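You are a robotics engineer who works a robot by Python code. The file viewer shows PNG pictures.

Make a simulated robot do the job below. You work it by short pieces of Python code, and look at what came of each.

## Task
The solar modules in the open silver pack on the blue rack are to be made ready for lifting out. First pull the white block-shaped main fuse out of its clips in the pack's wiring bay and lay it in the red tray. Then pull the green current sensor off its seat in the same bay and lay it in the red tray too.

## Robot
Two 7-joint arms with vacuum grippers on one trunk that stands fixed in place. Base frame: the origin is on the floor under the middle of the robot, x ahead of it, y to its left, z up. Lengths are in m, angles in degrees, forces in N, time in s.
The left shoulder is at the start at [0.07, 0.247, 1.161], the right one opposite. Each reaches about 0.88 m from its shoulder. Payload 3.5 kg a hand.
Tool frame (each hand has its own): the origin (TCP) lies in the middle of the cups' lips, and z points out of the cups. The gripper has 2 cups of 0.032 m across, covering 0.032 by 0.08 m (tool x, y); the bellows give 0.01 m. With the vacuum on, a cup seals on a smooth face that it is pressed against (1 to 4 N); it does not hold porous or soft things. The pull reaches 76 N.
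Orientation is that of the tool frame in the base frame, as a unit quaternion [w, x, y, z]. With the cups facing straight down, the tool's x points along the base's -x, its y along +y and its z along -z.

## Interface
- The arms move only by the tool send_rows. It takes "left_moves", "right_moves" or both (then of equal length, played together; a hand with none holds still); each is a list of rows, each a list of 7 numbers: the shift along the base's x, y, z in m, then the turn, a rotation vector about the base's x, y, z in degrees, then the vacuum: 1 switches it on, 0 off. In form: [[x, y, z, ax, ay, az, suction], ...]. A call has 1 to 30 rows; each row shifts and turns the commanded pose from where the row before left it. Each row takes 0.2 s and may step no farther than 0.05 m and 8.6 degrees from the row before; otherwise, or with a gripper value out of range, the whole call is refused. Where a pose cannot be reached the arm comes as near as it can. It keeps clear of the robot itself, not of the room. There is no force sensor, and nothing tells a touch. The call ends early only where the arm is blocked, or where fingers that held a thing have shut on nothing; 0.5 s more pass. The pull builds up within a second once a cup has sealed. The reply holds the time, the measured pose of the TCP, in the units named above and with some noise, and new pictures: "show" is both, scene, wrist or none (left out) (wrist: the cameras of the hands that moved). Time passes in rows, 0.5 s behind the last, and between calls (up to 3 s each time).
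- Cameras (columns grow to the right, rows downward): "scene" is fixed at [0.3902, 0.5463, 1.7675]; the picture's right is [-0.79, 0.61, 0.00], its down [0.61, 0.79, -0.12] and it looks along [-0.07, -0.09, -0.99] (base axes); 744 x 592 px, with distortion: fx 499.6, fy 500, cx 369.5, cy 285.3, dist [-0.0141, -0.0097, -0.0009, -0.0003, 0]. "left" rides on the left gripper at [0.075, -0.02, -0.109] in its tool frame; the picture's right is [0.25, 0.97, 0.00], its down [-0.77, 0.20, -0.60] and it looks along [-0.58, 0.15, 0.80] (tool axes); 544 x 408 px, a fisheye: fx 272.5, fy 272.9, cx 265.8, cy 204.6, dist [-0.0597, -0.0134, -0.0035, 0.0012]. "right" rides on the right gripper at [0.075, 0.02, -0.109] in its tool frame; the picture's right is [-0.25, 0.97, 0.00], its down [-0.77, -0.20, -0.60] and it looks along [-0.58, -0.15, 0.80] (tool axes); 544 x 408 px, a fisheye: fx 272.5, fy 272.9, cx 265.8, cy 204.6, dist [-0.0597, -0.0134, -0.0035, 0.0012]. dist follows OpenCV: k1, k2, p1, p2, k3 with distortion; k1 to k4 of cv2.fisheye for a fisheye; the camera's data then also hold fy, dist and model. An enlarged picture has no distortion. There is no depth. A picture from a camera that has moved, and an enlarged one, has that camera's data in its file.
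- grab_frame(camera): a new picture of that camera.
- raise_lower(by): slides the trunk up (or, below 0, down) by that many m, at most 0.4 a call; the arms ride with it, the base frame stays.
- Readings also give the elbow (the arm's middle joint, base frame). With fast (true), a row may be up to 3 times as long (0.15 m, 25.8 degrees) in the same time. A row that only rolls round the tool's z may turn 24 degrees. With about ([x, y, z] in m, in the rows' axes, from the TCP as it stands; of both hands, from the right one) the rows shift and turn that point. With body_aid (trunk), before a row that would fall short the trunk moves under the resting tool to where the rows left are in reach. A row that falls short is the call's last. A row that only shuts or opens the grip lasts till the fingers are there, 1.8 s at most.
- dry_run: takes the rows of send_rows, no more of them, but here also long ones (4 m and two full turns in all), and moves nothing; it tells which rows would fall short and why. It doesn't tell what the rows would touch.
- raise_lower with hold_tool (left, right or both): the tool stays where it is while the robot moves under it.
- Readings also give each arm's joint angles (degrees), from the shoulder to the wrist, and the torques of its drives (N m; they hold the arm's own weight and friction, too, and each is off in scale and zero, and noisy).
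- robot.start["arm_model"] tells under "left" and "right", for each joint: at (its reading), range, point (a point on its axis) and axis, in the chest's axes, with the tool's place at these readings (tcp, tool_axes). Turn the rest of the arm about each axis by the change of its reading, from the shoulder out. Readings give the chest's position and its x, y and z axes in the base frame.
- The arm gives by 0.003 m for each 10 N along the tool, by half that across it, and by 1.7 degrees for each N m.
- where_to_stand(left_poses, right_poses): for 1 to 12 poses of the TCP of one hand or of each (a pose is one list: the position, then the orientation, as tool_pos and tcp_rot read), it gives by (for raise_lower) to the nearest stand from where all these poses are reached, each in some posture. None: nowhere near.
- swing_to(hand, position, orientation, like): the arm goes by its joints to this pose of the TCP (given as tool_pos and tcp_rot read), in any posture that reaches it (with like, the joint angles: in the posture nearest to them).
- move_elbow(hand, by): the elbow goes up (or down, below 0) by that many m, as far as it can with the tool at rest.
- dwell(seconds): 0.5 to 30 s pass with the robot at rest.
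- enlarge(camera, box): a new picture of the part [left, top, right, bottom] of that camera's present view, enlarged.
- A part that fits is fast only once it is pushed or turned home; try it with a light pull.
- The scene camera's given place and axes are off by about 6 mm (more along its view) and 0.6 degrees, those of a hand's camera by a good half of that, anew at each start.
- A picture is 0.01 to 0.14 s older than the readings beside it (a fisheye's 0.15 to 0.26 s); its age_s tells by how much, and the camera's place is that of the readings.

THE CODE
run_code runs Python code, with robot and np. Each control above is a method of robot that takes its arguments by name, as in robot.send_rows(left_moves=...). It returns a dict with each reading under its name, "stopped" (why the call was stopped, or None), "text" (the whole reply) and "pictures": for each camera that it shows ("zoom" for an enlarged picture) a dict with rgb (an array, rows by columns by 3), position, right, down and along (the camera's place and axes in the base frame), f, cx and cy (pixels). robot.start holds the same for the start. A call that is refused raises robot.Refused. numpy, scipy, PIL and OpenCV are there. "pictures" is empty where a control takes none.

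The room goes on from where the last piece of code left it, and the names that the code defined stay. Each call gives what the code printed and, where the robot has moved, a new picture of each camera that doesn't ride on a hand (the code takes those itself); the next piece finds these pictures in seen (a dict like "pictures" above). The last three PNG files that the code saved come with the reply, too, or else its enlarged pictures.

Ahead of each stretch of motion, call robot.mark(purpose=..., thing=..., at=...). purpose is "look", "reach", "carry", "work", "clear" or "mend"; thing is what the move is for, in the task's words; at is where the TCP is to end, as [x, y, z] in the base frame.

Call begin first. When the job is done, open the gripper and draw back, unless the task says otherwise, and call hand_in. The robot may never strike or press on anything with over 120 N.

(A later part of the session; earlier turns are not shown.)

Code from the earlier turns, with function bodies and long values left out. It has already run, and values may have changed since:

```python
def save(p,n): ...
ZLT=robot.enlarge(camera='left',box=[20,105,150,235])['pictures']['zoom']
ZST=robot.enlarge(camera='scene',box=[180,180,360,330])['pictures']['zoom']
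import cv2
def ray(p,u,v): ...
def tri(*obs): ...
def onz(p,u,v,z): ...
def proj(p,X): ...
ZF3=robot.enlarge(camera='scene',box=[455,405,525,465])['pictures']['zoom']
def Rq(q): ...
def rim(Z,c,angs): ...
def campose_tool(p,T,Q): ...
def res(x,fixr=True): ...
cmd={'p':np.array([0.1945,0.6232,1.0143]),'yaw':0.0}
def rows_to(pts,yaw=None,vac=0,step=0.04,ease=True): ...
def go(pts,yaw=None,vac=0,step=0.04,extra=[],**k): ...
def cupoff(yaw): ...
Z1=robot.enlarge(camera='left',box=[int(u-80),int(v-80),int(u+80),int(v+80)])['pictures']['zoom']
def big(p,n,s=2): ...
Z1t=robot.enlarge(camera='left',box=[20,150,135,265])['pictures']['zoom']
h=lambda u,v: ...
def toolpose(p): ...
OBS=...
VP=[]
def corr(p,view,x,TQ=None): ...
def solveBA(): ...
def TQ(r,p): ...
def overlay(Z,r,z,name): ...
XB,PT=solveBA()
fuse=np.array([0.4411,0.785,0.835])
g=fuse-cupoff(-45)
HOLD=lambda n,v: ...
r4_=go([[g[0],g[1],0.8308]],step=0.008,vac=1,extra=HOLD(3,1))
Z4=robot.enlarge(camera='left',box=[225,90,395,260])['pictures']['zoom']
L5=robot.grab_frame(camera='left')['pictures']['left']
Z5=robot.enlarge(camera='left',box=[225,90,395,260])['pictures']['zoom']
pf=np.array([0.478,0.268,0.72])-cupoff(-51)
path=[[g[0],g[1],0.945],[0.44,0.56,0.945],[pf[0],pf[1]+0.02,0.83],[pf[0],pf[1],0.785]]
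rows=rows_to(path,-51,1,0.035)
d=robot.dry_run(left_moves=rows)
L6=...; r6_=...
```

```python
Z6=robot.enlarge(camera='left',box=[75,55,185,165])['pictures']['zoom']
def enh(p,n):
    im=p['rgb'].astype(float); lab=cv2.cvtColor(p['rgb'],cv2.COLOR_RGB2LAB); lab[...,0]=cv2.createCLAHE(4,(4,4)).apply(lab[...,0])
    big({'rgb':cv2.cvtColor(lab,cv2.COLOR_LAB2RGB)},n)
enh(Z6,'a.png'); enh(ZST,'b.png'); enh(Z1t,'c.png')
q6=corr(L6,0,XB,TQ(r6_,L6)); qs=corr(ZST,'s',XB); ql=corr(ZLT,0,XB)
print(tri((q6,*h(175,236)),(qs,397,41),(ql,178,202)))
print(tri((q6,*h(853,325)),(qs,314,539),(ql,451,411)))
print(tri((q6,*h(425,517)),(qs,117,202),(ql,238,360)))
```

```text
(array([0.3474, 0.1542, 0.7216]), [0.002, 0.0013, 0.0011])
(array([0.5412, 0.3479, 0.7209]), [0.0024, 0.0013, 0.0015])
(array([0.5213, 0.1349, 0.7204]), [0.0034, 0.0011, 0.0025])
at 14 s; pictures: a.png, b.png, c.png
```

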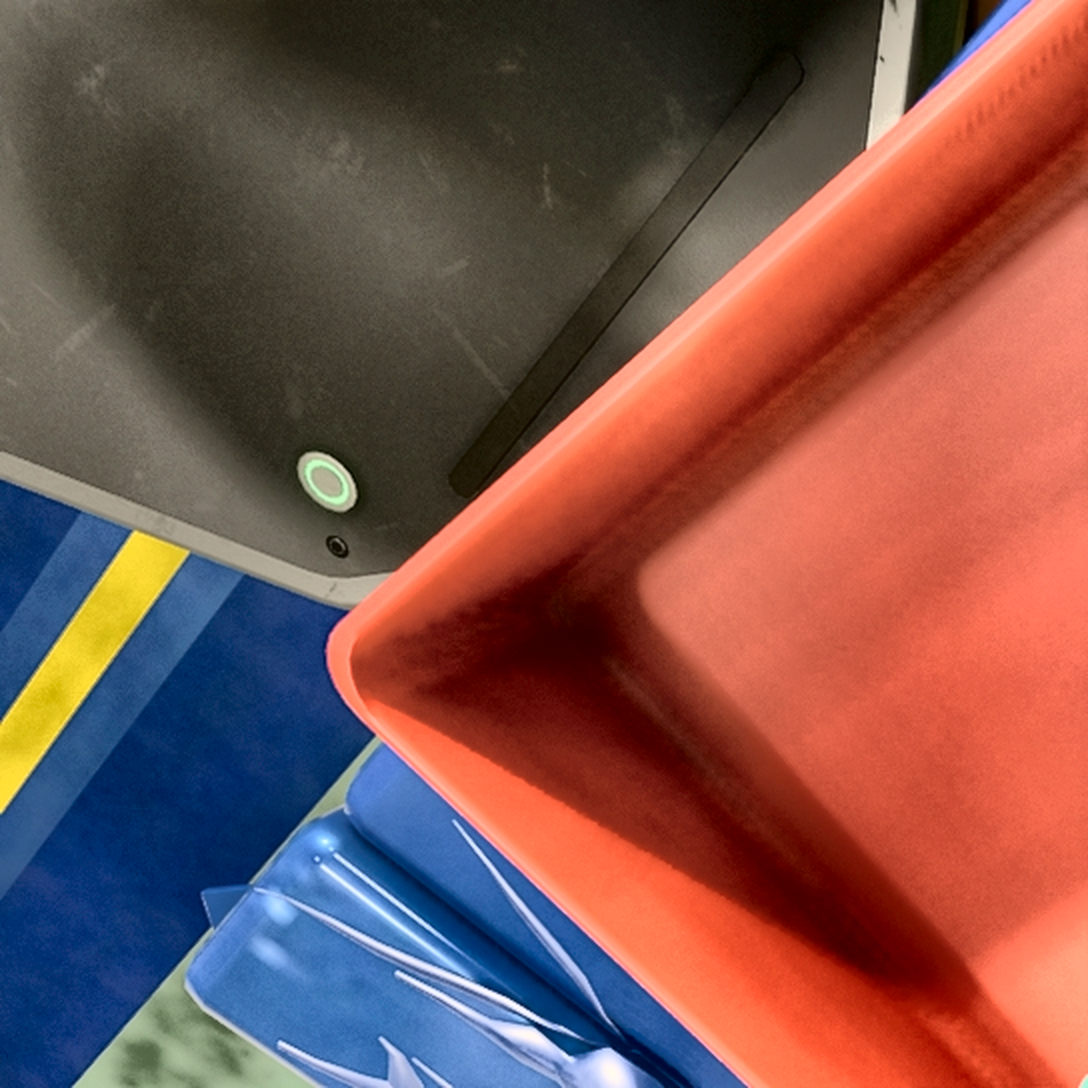

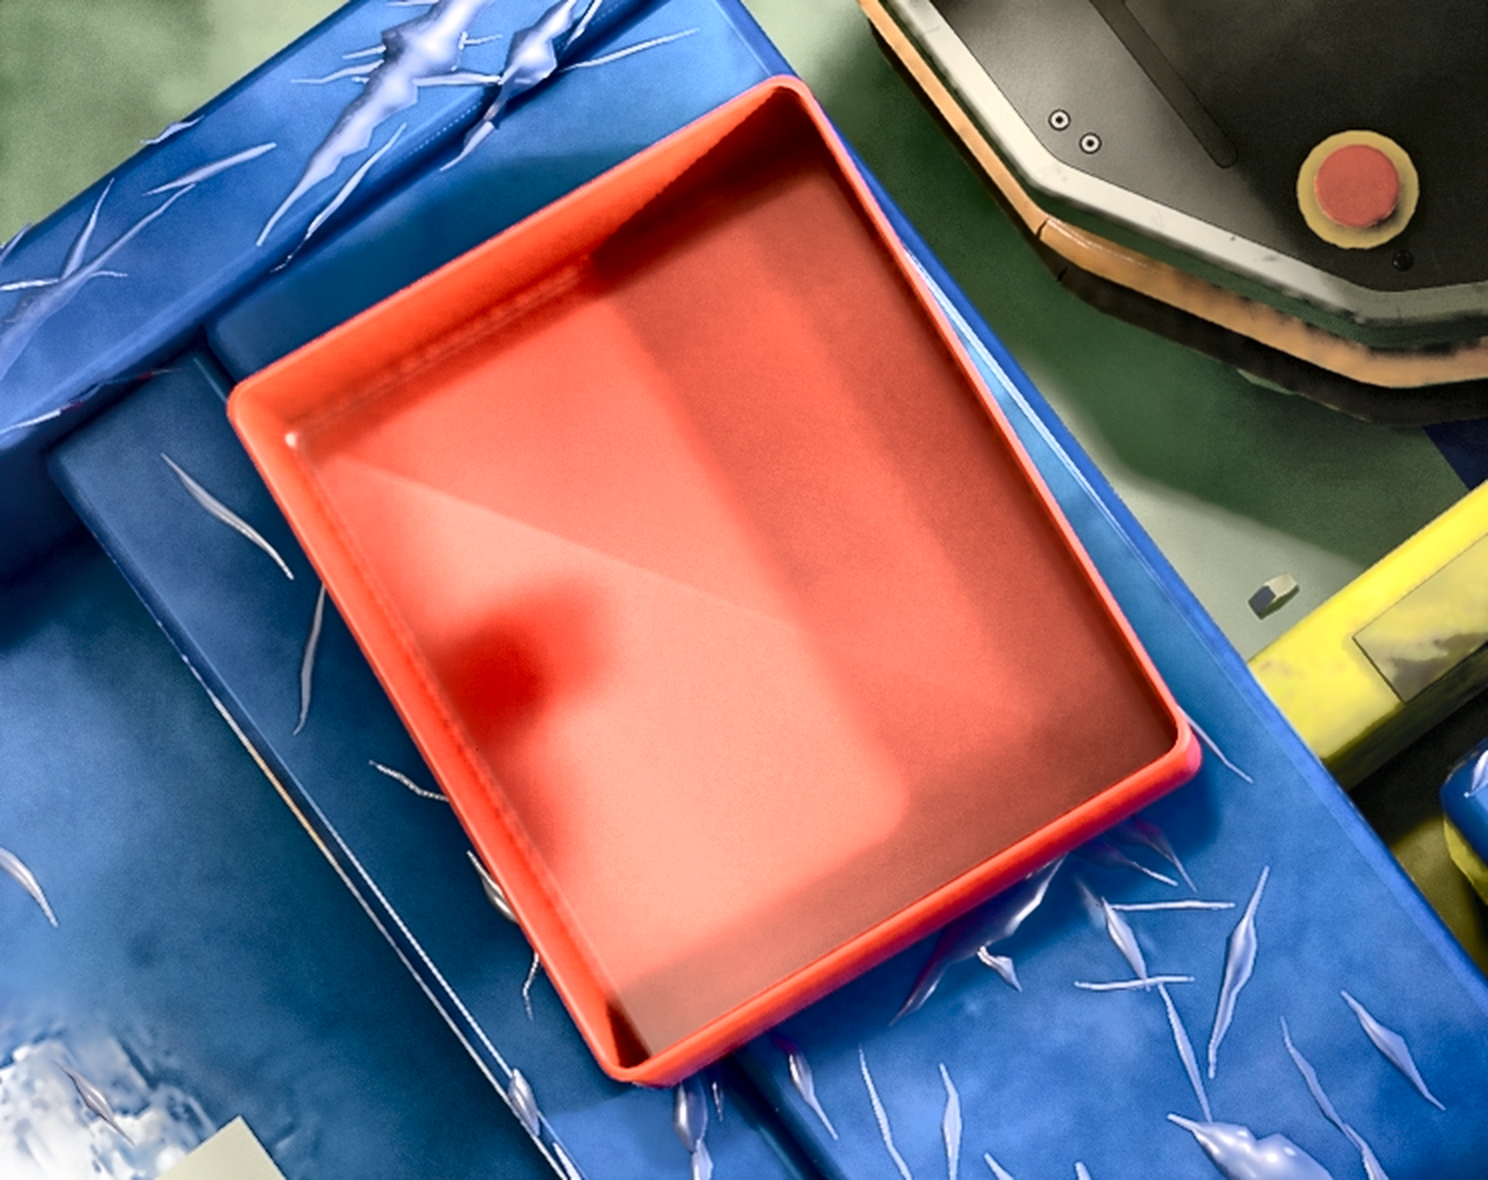

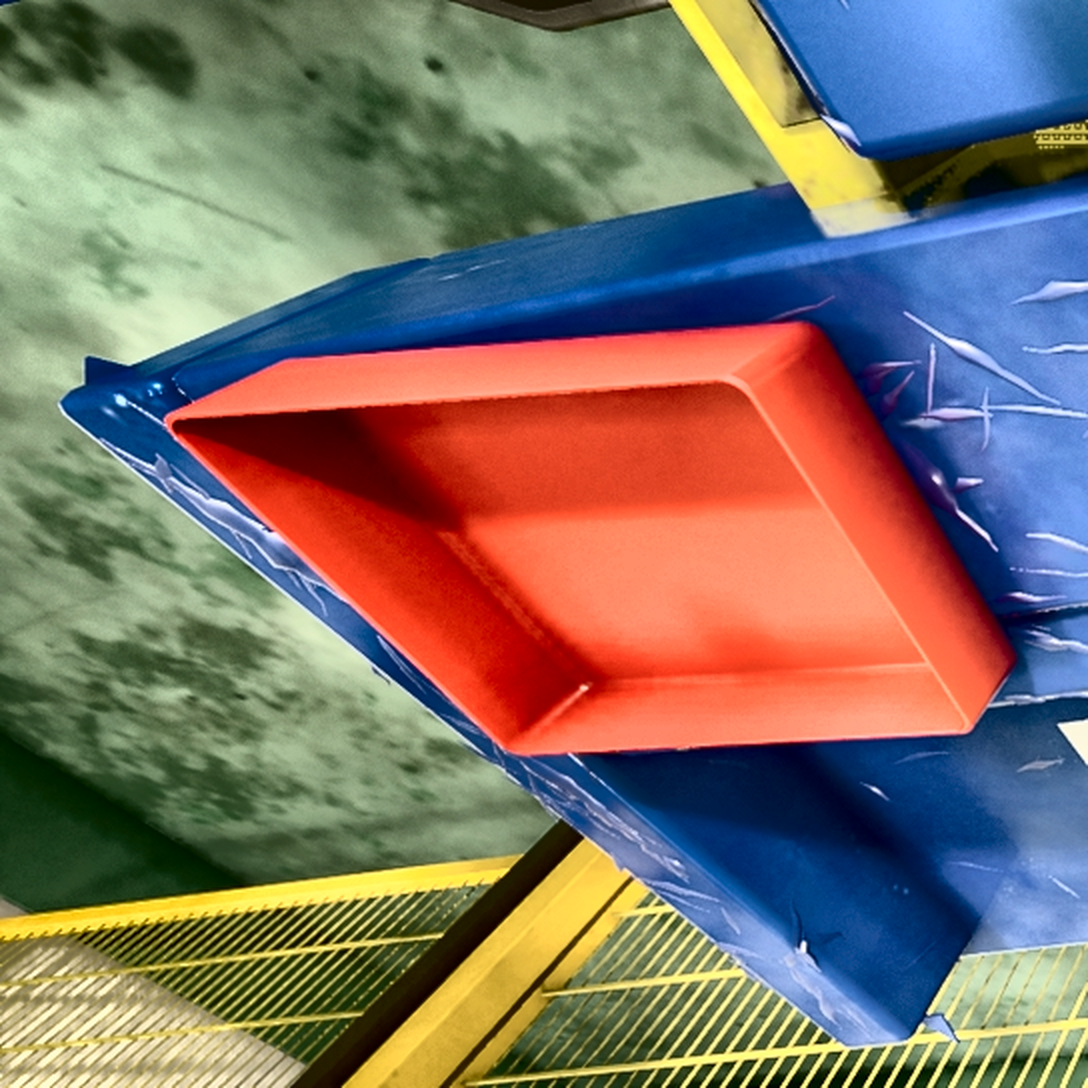

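```python
q1=corr(Z1t,1,XB); q6z=corr(Z6,0,XB,TQ(r6_,L6))
print('shadow',tri((q6,*h(684,125)),(qs,*h(898,826))))
print('shadow2',tri((q6z,*h(972,965)),(qs,*h(610,285)),(q1,*h(465,523))))
print('corner hl',tri((q1,*h(585,688)),(qs,*h(292,439)),(ql,272,339)))
print('floor corner',tri((q6z,*h(637,570)),(qs,*h(815,168))))
print('scratch',tri((q6,*h(829,163)),(qs,*h(1076,985))), tri((q6,*h(829,163)),(qs,*h(861,1047))))
print('scratch cross',tri((q1,*h(986,412)),(qs,*h(1143,981))), tri((q1,*h(832,297)),(qs,*h(1250,780))), tri((q1,*h(996,549)),(qs,*h(893,1023))))
o,d=ray(q1,*h(808,323)); t=((np.array([0.3707,0.3683])-o[:2])@d[:2])/(d[:2]@d[:2]); print('outer bottom',o+t*d)
o,d=ray(q1,*h(740,380)); t=((np.array([0.3707,0.3683])-o[:2])@d[:2])/(d[:2]@d[:2]); print('outer top',o+t*d)
```

```text
shadow (array([0.4465, 0.3287, 0.6787]), [0.0013, 0.0013])
shadow2 (array([0.4232, 0.1561, 0.6778]), [0.003, 0.0032, 0.0028])
corner hl (array([0.519 , 0.1372, 0.6829]), [0.0002, 0.0003, 0.0001])
floor corner (array([0.352 , 0.157 , 0.6618]), [0.0034, 0.0034])
scratch (array([0.4538, 0.3825, 0.7111]), [0.0259, 0.0259]) (array([0.4883, 0.3754, 0.6898]), [0.0033, 0.0033])
scratch cross (array([0.4191, 0.4036, 0.6725]), [0.0, 0.0]) (array([0.3616, 0.3767, 0.6754]), [0.0002, 0.0002]) (array([0.4818, 0.3716, 0.6757]), [0.0004, 0.0004])
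outer bottom [0.36752225 0.3672199  0.68193558]
outer top [0.36959999 0.36791882 0.72165224]
at 14 s; pictures: none, as the robot has not moved
```

```python
robot.mark(purpose='carry',thing='white main fuse',at=[float(pf[0]),float(pf[1]),0.713])
dz=[0.012,0.02,0.018,0.011,0.006,0.004,0.002]
r7_=robot.send_rows(left_moves=[[0,0,-d,0,0,0,1] for d in dz]); cmd['p'][2]-=sum(dz); print(r7_['text'],cmd)
L7=robot.grab_frame(camera='left')['pictures']['left']; big(L7,'a.png')
Z7=robot.enlarge(camera='left',box=[225,90,395,260])['pictures']['zoom']; big(Z7,'b.png')
```

```text
time_s: 15.8
left_tool_pos: [0.4559, 0.2524, 0.7173]
left_tcp_rot: [0.005, 0.429, 0.903, 0.007]
left_joint angles: [106.6, -9.8, -11.6, 107.1, -13.3, 0.9, -44.9]
left_joint torques: [5.57, 2.69, -0.39, 0.41, 0.35, 0.06, 0.03]
left_elbow: [0.4184, 0.1929, 1.2333]
right_tool_pos: [0.4818, 0.066, 1.0241]
right_tcp_rot: [0.001, 0.0, 1.0, -0.001]
right_joint angles: [124.8, -7.0, 66.1, 87.3, 63.0, -35.8, 5.5]
right_joint torques: [18.49, 5.23, 6.59, -4.0, -0.03, -0.07, -0.01]
right_elbow: [0.3667, -0.1738, 1.349]
left joints allow a turn about the tool's z of: [40.0, -240.0]
trunk travel left (down, up): [-0.657, 0.183]
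chest position: [-0.0008, -0.0006, 1.162]
chest axes: [[1.0, -0.0001, 0.0005], [0.0001, 1.0, 0.0005], [-0.0005, -0.0005, 1.0]] {'p': array([0.4593485 , 0.25289631, 0.712     ]), 'yaw': -51}
at 16 s; pictures: scene, a.png, b.png
```

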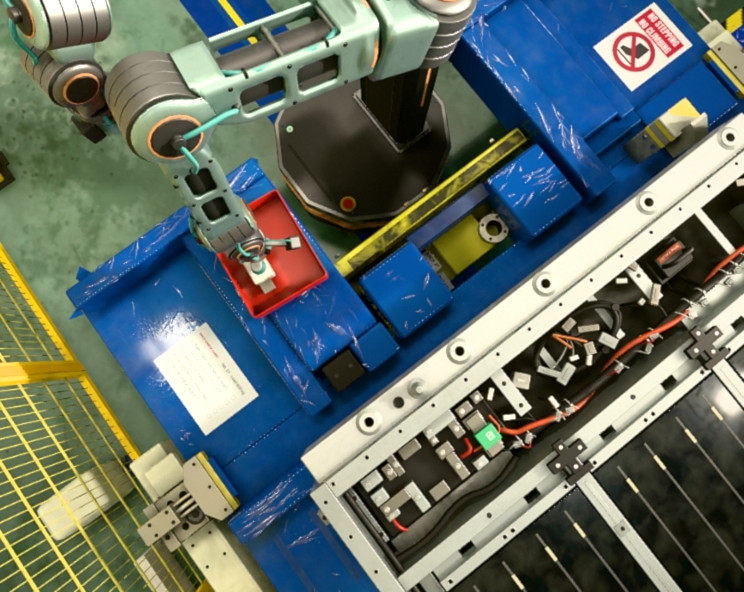

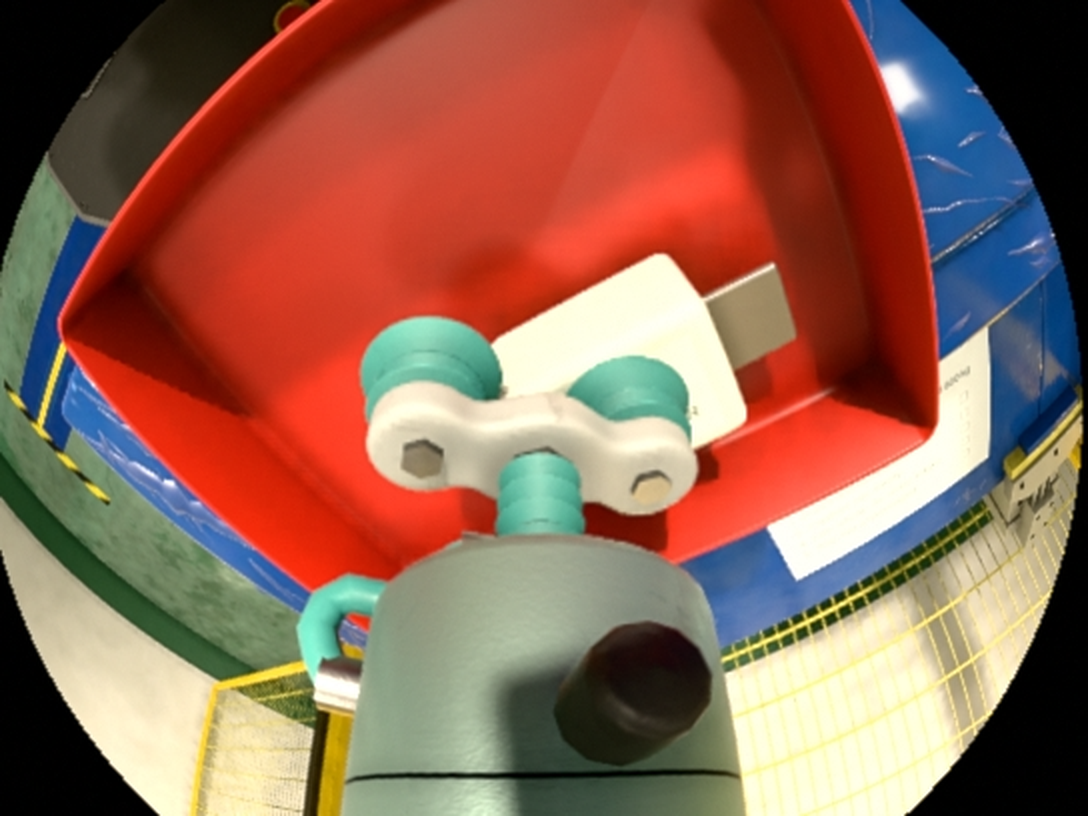

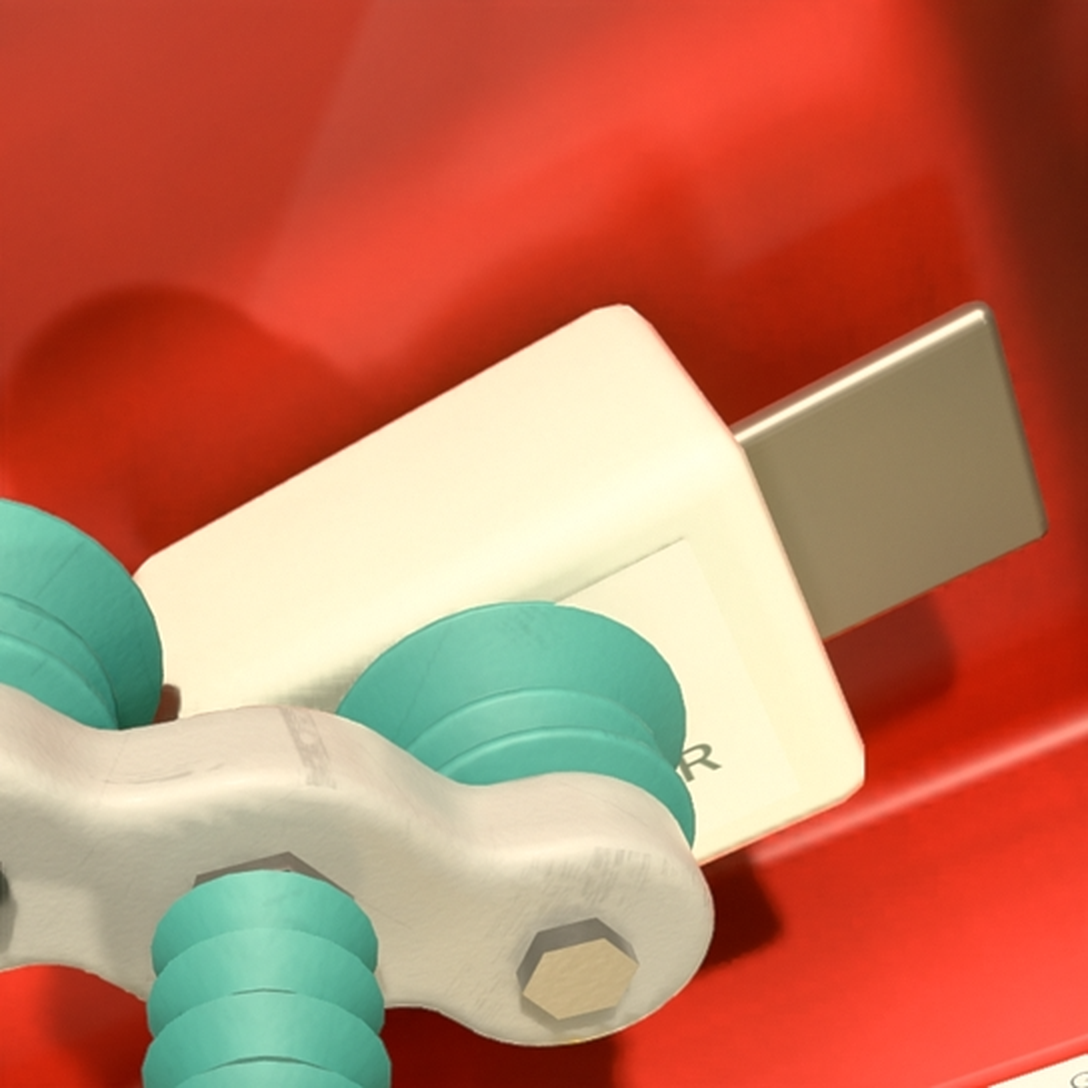

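```python
cs=np.array([0.3143,0.8017,0.8324]); gs=cs-cupoff(-51)
robot.mark(purpose='clear',thing='white main fuse',at=[float(pf[0]),float(pf[1]),0.76])
dz=[0,0,0,0.005,0.015,0.028]
r=robot.send_rows(left_moves=[[0,0,d,0,0,0,0] for d in dz],show='wrist'); cmd['p'][2]+=sum(dz); print(r['left_tool_pos'],r['stopped'])
big(r['pictures']['left'],'a.png',1)
path=[[pf[0]-0.005,pf[1]+0.02,0.83],[0.37,0.55,0.93],[gs[0]+0.005,gs[1]-0.02,0.92],[gs[0],gs[1],0.875]]
d=robot.dry_run(left_moves=rows_to(path,None,0,0.045)); print(d['text'])
if 'every row is in reach' in d['text']:
    robot.mark(purpose='reach',thing='green current sensor',at=list(map(float,gs)))
    r8_=go(path,vac=0,step=0.045)
    L8=robot.grab_frame(camera='left')['pictures']['left']; big(L8,'b.png')
    Z8=robot.enlarge(camera='left',box=[225,80,395,250])['pictures']['zoom']; q8=overlay(Z8,r8_,0.8324,'c.png')
```

```text
[0.4577, 0.2526, 0.7622] None
every row is in reach
time_s: 22.9
left_tool_pos: [0.2949, 0.786, 0.8755]
left_tcp_rot: [-0.001, 0.43, 0.903, 0.0]
left_joint angles: [128.6, 51.0, -55.8, 71.1, -29.1, -40.2, -98.8]
left_joint torques: [11.54, -14.01, -2.6, -5.11, 0.0, 0.27, 0.01]
left_elbow: [0.2404, 0.5406, 1.2761]
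left joints allow a turn about the tool's z of: [110.0, -340.0]
trunk travel left (down, up): [-0.657, 0.183]
chest position: [0.0, -0.0, 1.1616] | stopped: None | cmd {'p': array([0.2956485 , 0.78659631, 0.875     ]), 'yaw': -51}
cup [0.3135 0.8013 0.8745]
at 23 s; pictures: scene, a.png, b.png, c.png
```

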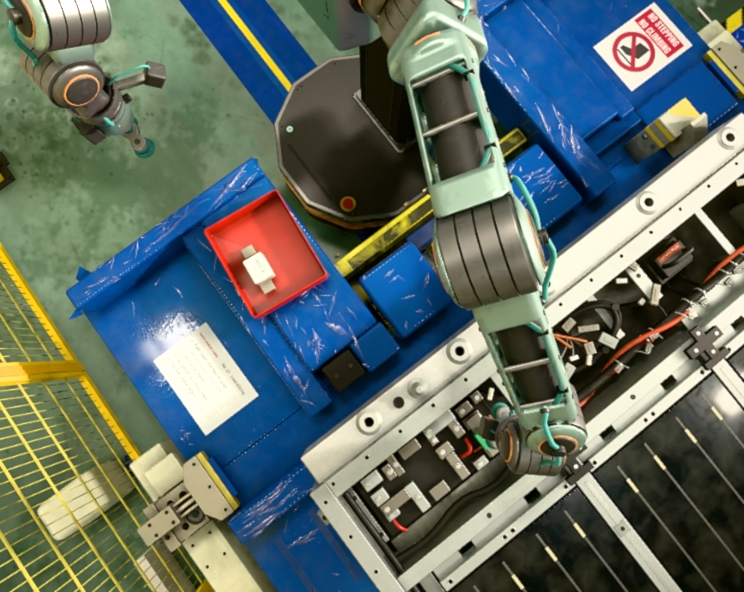

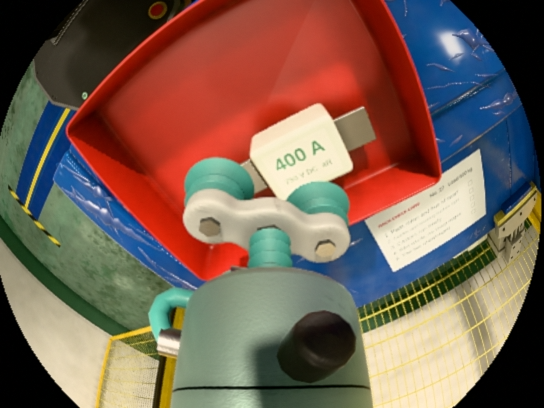

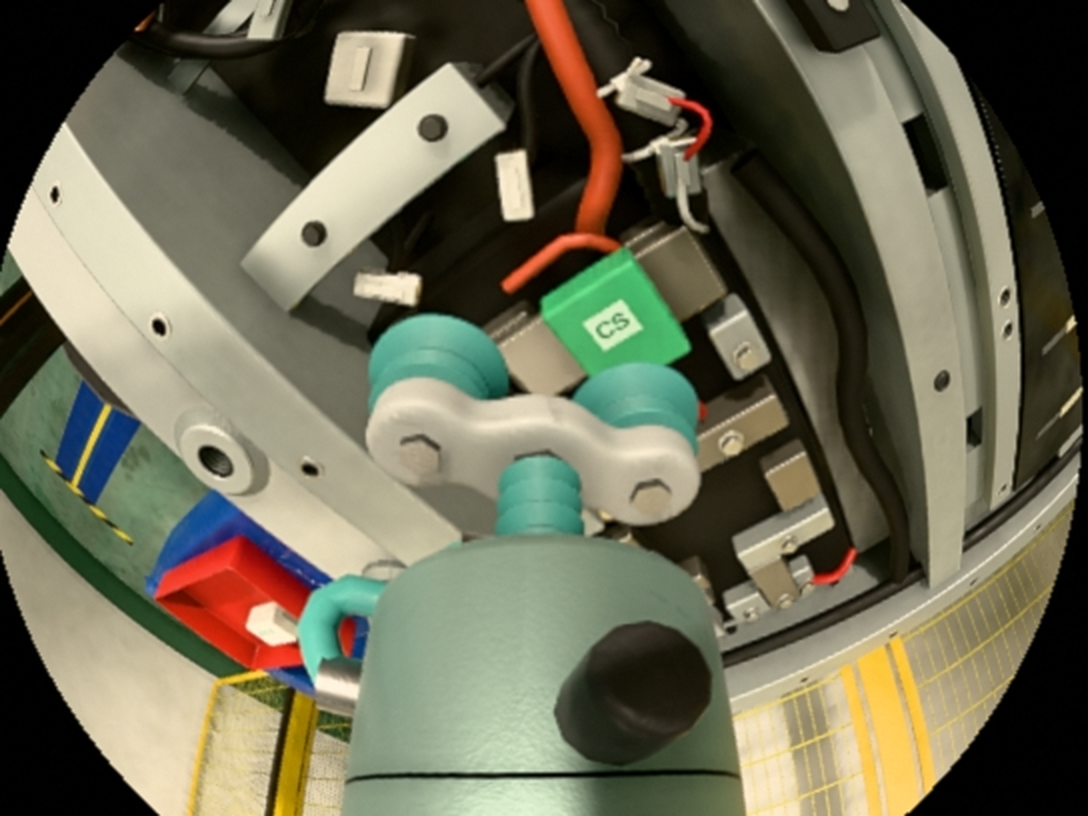

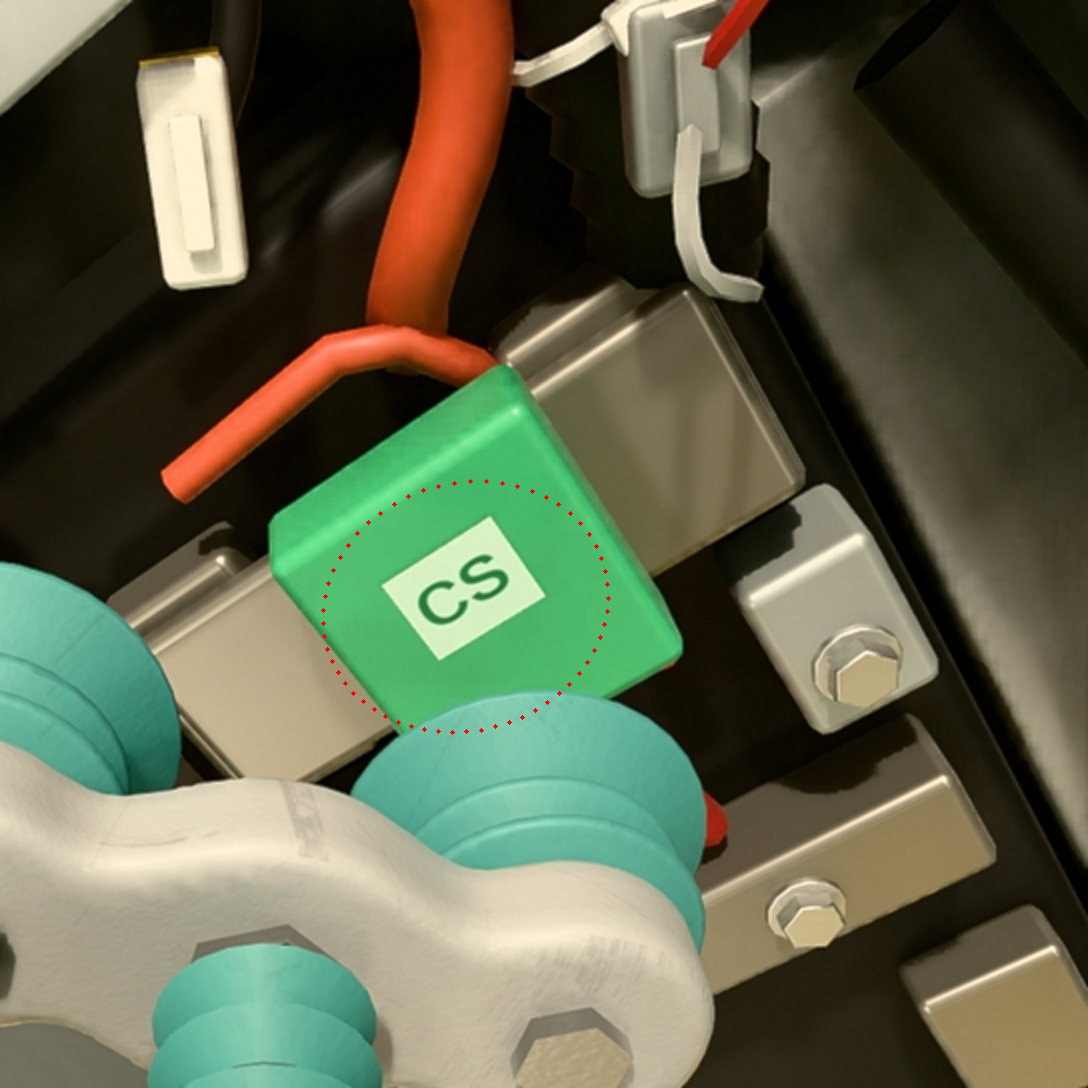

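```python
VP.append(TQ(r8_,Z8))
for k,uv in dict(c1=(382,584),c2=(491,516),c3=(546,595),c4=(440,660),bC=(866,680),bA=(812,926),wire=(175,485)).items(): OBS[k].append((4,Z8,*h(*uv)))
OBS['k1'].append((4,L8,*h(431,127))); OBS['hi'].append((4,L8,*h(941,380))); OBS['hw'].append((4,L8,*h(310,468)))
OBS['splate']=[(4,Z8,*h(805,480)),(1,Z1,*h(559,688))]
OBS['sbot']=[(4,Z8,*h(508,364)),(1,Z1,*h(480,524))]
OBS['sbot2']=[(4,Z8,*h(272,518)),(1,Z1,*h(312,560))]
OBS['conn']=[(4,L8,*h(388,287)),(1,Z1,*h(102,395))]
XB,PT=solveBA()
zc=np.mean([PT[k][2] for k in ('c1','c2','c3','c4')]); print(zc)
for uv in [(270,570),(524,398),(685,652),(400,733)]: print('cs8',onz(corr(Z8,4,XB),*h(*uv),zc-0.001))
for uv in [(322,568),(514,534),(490,738),(324,772)]: print('cs',onz(corr(Z1,1,XB),*h(*uv),zc-0.001))
for uv in [(374,175),(488,320),(333,446),(214,301)]: print('cs s',onz(corr(ZF3,'s',XB),*uv,zc-0.001))
print('cup',VP[4][0]+XB[37:40]+cupoff(-51))
```

```text
cam [-0.0028  0.0003  0.0058] [ 0.29 -0.01  0.21] 0.0004 scene [-0.0009 -0.0057 -0.0015] [-0.16  0.2   0.52] rms 4.711834976479773 69.77165486952953
bA [0.3916 0.8129 0.8211] [0.0007 0.0004 0.0009]
bB [0.3992 0.7764 0.8224] [0.0007 0.0005 0.001 ]
bC [0.3572 0.8346 0.8206] [0.0007 0.0005 0.001 ]
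bD [0.4843 0.8129 0.8187] [0.0011 0.0005 0.0012]
bE [0.3519 0.7601 0.8151] [0.0007 0.0005 0.001 ]
bF [0.3971 0.7511 0.816 ] [0.0007 0.0005 0.001 ]
bG [0.3247 0.7396 0.8222] [0.0006 0.0005 0.0011]
Aap [0.4305 0.7976 0.834 ] [0.0008 0.0004 0.001 ]
Aft [0.4382 0.8012 0.8359] [0.0009 0.0004 0.001 ]
4ft [0.4386 0.7726 0.8353] [0.0008 0.0005 0.001 ]
c1 [0.3048 0.7958 0.832 ] [0.0006 0.0004 0.0009]
c2 [0.3048 0.8098 0.8319] [0.0006 0.0004 0.001 ]
c3 [0.3166 0.8099 0.8327] [0.0006 0.0004 0.0009]
c4 [0.3167 0.7959 0.8327] [0.0006 0.0004 0.0009]
hi [0.3993 0.9061 0.8426] [0.0009 0.001  0.0014]
hw [0.3603 0.6934 0.8489] [0.0007 0.0009 0.0012]
k1 [0.2309 0.7967 0.8264] [0.0005 0.0006 0.0011]
wire [0.2881 0.7785 0.813 ] [0.0006 0.0005 0.001 ]
t1 [0.5205 0.1359 0.7241] [0.0025 0.0036 0.0046]
t2 [0.3471 0.1545 0.723 ] [0.0019 0.0036 0.0044]
t3 [0.3706 0.3688 0.721 ] [0.0016 0.0021 0.0045]
t4 [0.5419 0.3483 0.7226] [0.0023 0.0023 0.0046]
tf [0.5174 0.1395 0.6847] [0.0026 0.0038 0.0051]
pin [0.3641 0.6554 0.8689] [0.0008 0.0013 0.0011]
blade [0.4585 0.8392 0.8155] [0.0012 0.0007 0.0016]
clipbase [0.4277 0.8399 0.8029] [0.001  0.0006 0.0015]
fusebot [0.4211 0.8129 0.8026] [0.001  0.0006 0.0015]
splate [0.3314 0.8399 0.8147] [0.0008 0.0005 0.0013]
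sbot [0.297  0.8186 0.8175] [0.0007 0.0005 0.0013]
sbot2 [0.2965 0.7867 0.8179] [0.0006 0.0005 0.0011]
conn [0.2621 0.7485 0.8166] [0.0006 0.0006 0.0015]
[[ 0.0001  0.      0.0002  0.0003 -0.0014 -0.0003]
 [-0.0001  0.0001 -0.0002 -0.0004  0.0011 -0.0007]
 [-0.0005 -0.0001  0.0001  0.0005 -0.0001 -0.0001]
 [ 0.001   0.      0.0001  0.0001 -0.     -0.0004]
 [-0.0001  0.     -0.0002 -0.0004  0.0004  0.0017]]
0.8323183350231456
cs8 [0.2963 0.7865 0.8313]
cs8 [0.2958 0.8192 0.8313]
cs8 [0.3332 0.819  0.8313]
cs8 [0.3232 0.7864 0.8313]
cs [0.2953 0.7845 0.8313]
cs [0.2961 0.8185 0.8313]
cs [0.3333 0.8193 0.8313]
cs [0.3341 0.7865 0.8313]
cs s [0.2964 0.7854 0.8313]
cs s [0.296  0.8188 0.8313]
cs s [0.3333 0.819  0.8313]
cs s [0.3346 0.7851 0.8313]
cup [0.31340608 0.80123677 0.87432698]
at 23 s; pictures: none, as the robot has not moved
```

```python
OBS['hw'].pop()
cs=np.array([0.3148,0.8027,0.8323]); gs=cs-cupoff(-51)
cmd['p']=VP[4][0]+XB[37:40]
robot.mark(purpose='reach',thing='green current sensor',at=list(map(float,gs)))
r9_=go([[gs[0],gs[1],0.839]],step=0.018)
Z9=robot.enlarge(camera='left',box=[225,90,395,260])['pictures']['zoom']; q9=overlay(Z9,r9_,0.8323,'a.png')
```

```text
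time_s: 23.8
left_tool_pos: [0.2955, 0.7883, 0.841]
left_tcp_rot: [-0.001, 0.43, 0.903, 0.0]
left_joint angles: [123.1, 53.6, -50.7, 68.4, -28.1, -38.5, -98.7]
left_joint torques: [11.78, -12.47, -2.58, -4.87, -0.03, 0.28, 0.03]
left_elbow: [0.2418, 0.5491, 1.2485]
left joints allow a turn about the tool's z of: [110.0, -340.0]
trunk travel left (down, up): [-0.657, 0.183]
chest position: [0.0, 0.0005, 1.1616] | stopped: None | cmd {'p': array([0.2961485 , 0.78759631, 0.839     ]), 'yaw': -51}
cup [0.3145 0.8039 0.8409]
at 24 s; pictures: scene, a.png
```

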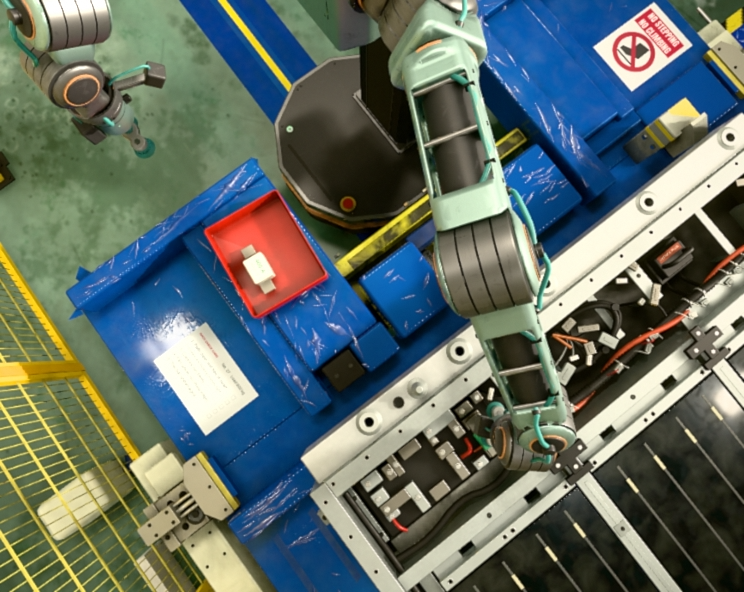

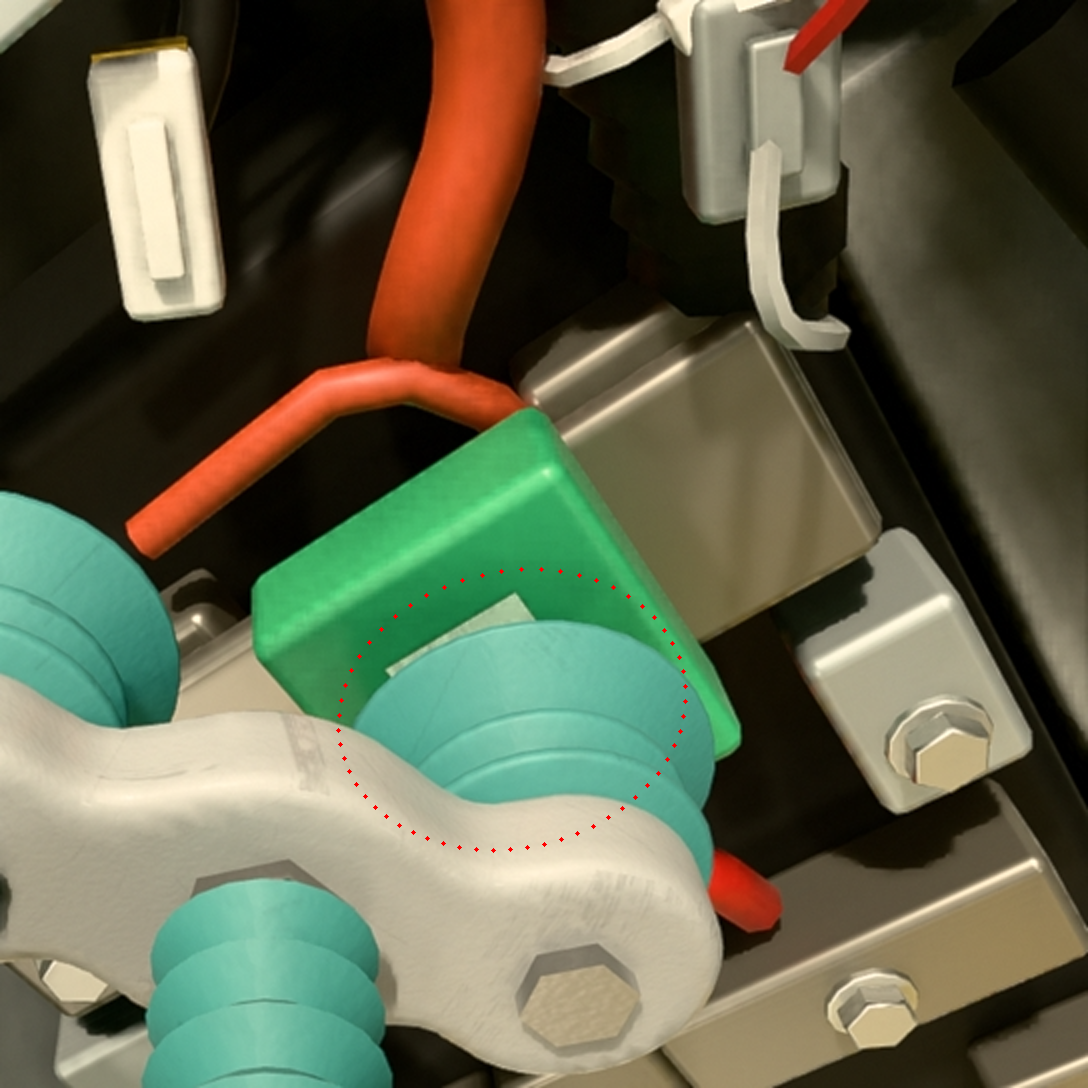

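```python
e=[onz(q9,*h(386,670),0.8323)-PT['c1'],onz(q9,*h(516,593),0.8323)-PT['c2'],onz(q9,*h(951,759),PT['bC'][2])-PT['bC'],onz(q9,*h(882,1021),PT['bA'][2])-PT['bA']]
print(np.round(e,4))
T9,Q9=TQ(r9_,Z9); off=np.mean(e[:2],axis=0); off[2]=0
cupnow=T9+Q9@[0,0.024,0]-off; d=cs-cupnow; print(cupnow,d)
assert np.abs(d[:2]).max()<0.003
tgt=cmd['p']+[d[0],d[1],d[2]-0.003]
r10_=go([tgt],step=0.005,vac=1,extra=HOLD(3,1))
Z10=robot.enlarge(camera='left',box=[225,90,395,260])['pictures']['zoom']; q10=overlay(Z10,r10_,0.8323,'a.png')
```

```text
[[-0.0018  0.0018  0.0003]
 [-0.0018  0.0014  0.0004]
 [-0.0027  0.0009 -0.    ]
 [-0.0039  0.0015 -0.    ]]
[0.3163328  0.80230894 0.84088396] [-0.0015328   0.00039106 -0.00858396]
time_s: 25.3
left_tool_pos: [0.2928, 0.7875, 0.8321]
left_tcp_rot: [0.004, 0.429, 0.903, 0.011]
left_joint angles: [121.9, 54.2, -49.9, 68.9, -28.0, -35.8, -99.2]
left_joint torques: [1.04, -0.37, 2.63, 4.85, -0.12, -0.01, 0.01]
left_elbow: [0.2423, 0.5486, 1.2437]
left joints allow a turn about the tool's z of: [110.0, -340.0]
trunk travel left (down, up): [-0.657, 0.183]
chest position: [0.0001, -0.0012, 1.1607] | stopped: None | cmd {'p': array([0.29461569, 0.78798737, 0.82741604]), 'yaw': -51}
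cup [0.3113 0.8026 0.8325]
at 25 s; pictures: scene, a.png
```

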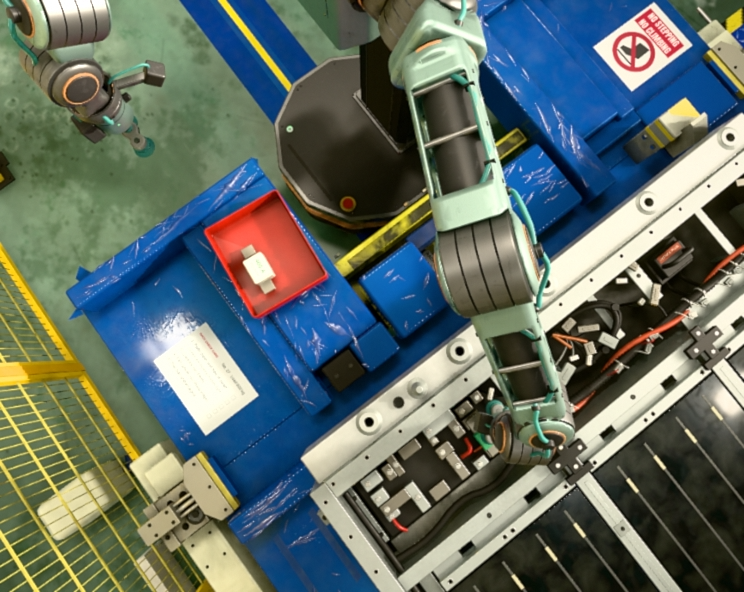

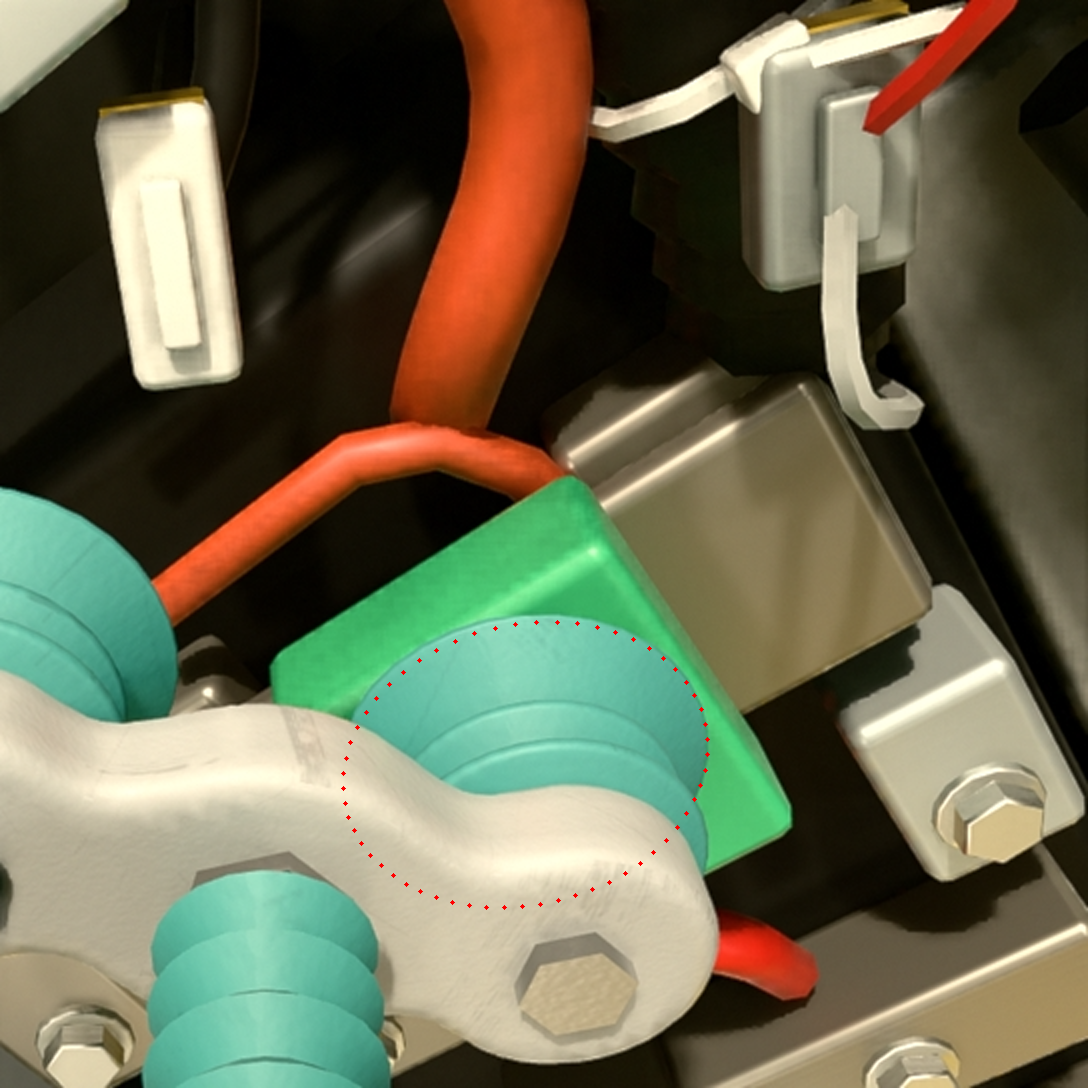

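```python
tgt=[float(cmd['p'][0]),float(cmd['p'][1]),0.868]
robot.mark(purpose='work',thing='green current sensor',at=tgt)
r11_=go([tgt],step=0.007,vac=1)
L11=robot.grab_frame(camera='left')['pictures']['left']; big(L11,'b.png')
Z11=robot.enlarge(camera='left',box=[225,90,395,260])['pictures']['zoom']; big(Z11,'a.png')
```

```text
time_s: 27.4
left_tool_pos: [0.2918, 0.7872, 0.8701]
left_tcp_rot: [-0.002, 0.431, 0.902, 0.0]
left_joint angles: [127.5, 51.6, -55.4, 70.4, -29.7, -39.7, -98.5]
left_joint torques: [10.5, -12.5, -2.09, -5.47, -0.02, 0.21, 0.03]
left_elbow: [0.2423, 0.5426, 1.2703]
left joints allow a turn about the tool's z of: [110.0, -340.0]
trunk travel left (down, up): [-0.657, 0.183]
chest position: [-0.0002, -0.0012, 1.1612] | stopped: None | cmd {'p': array([0.29461569, 0.78798737, 0.868     ]), 'yaw': -51}
at 27 s; pictures: scene, b.png, a.png
```

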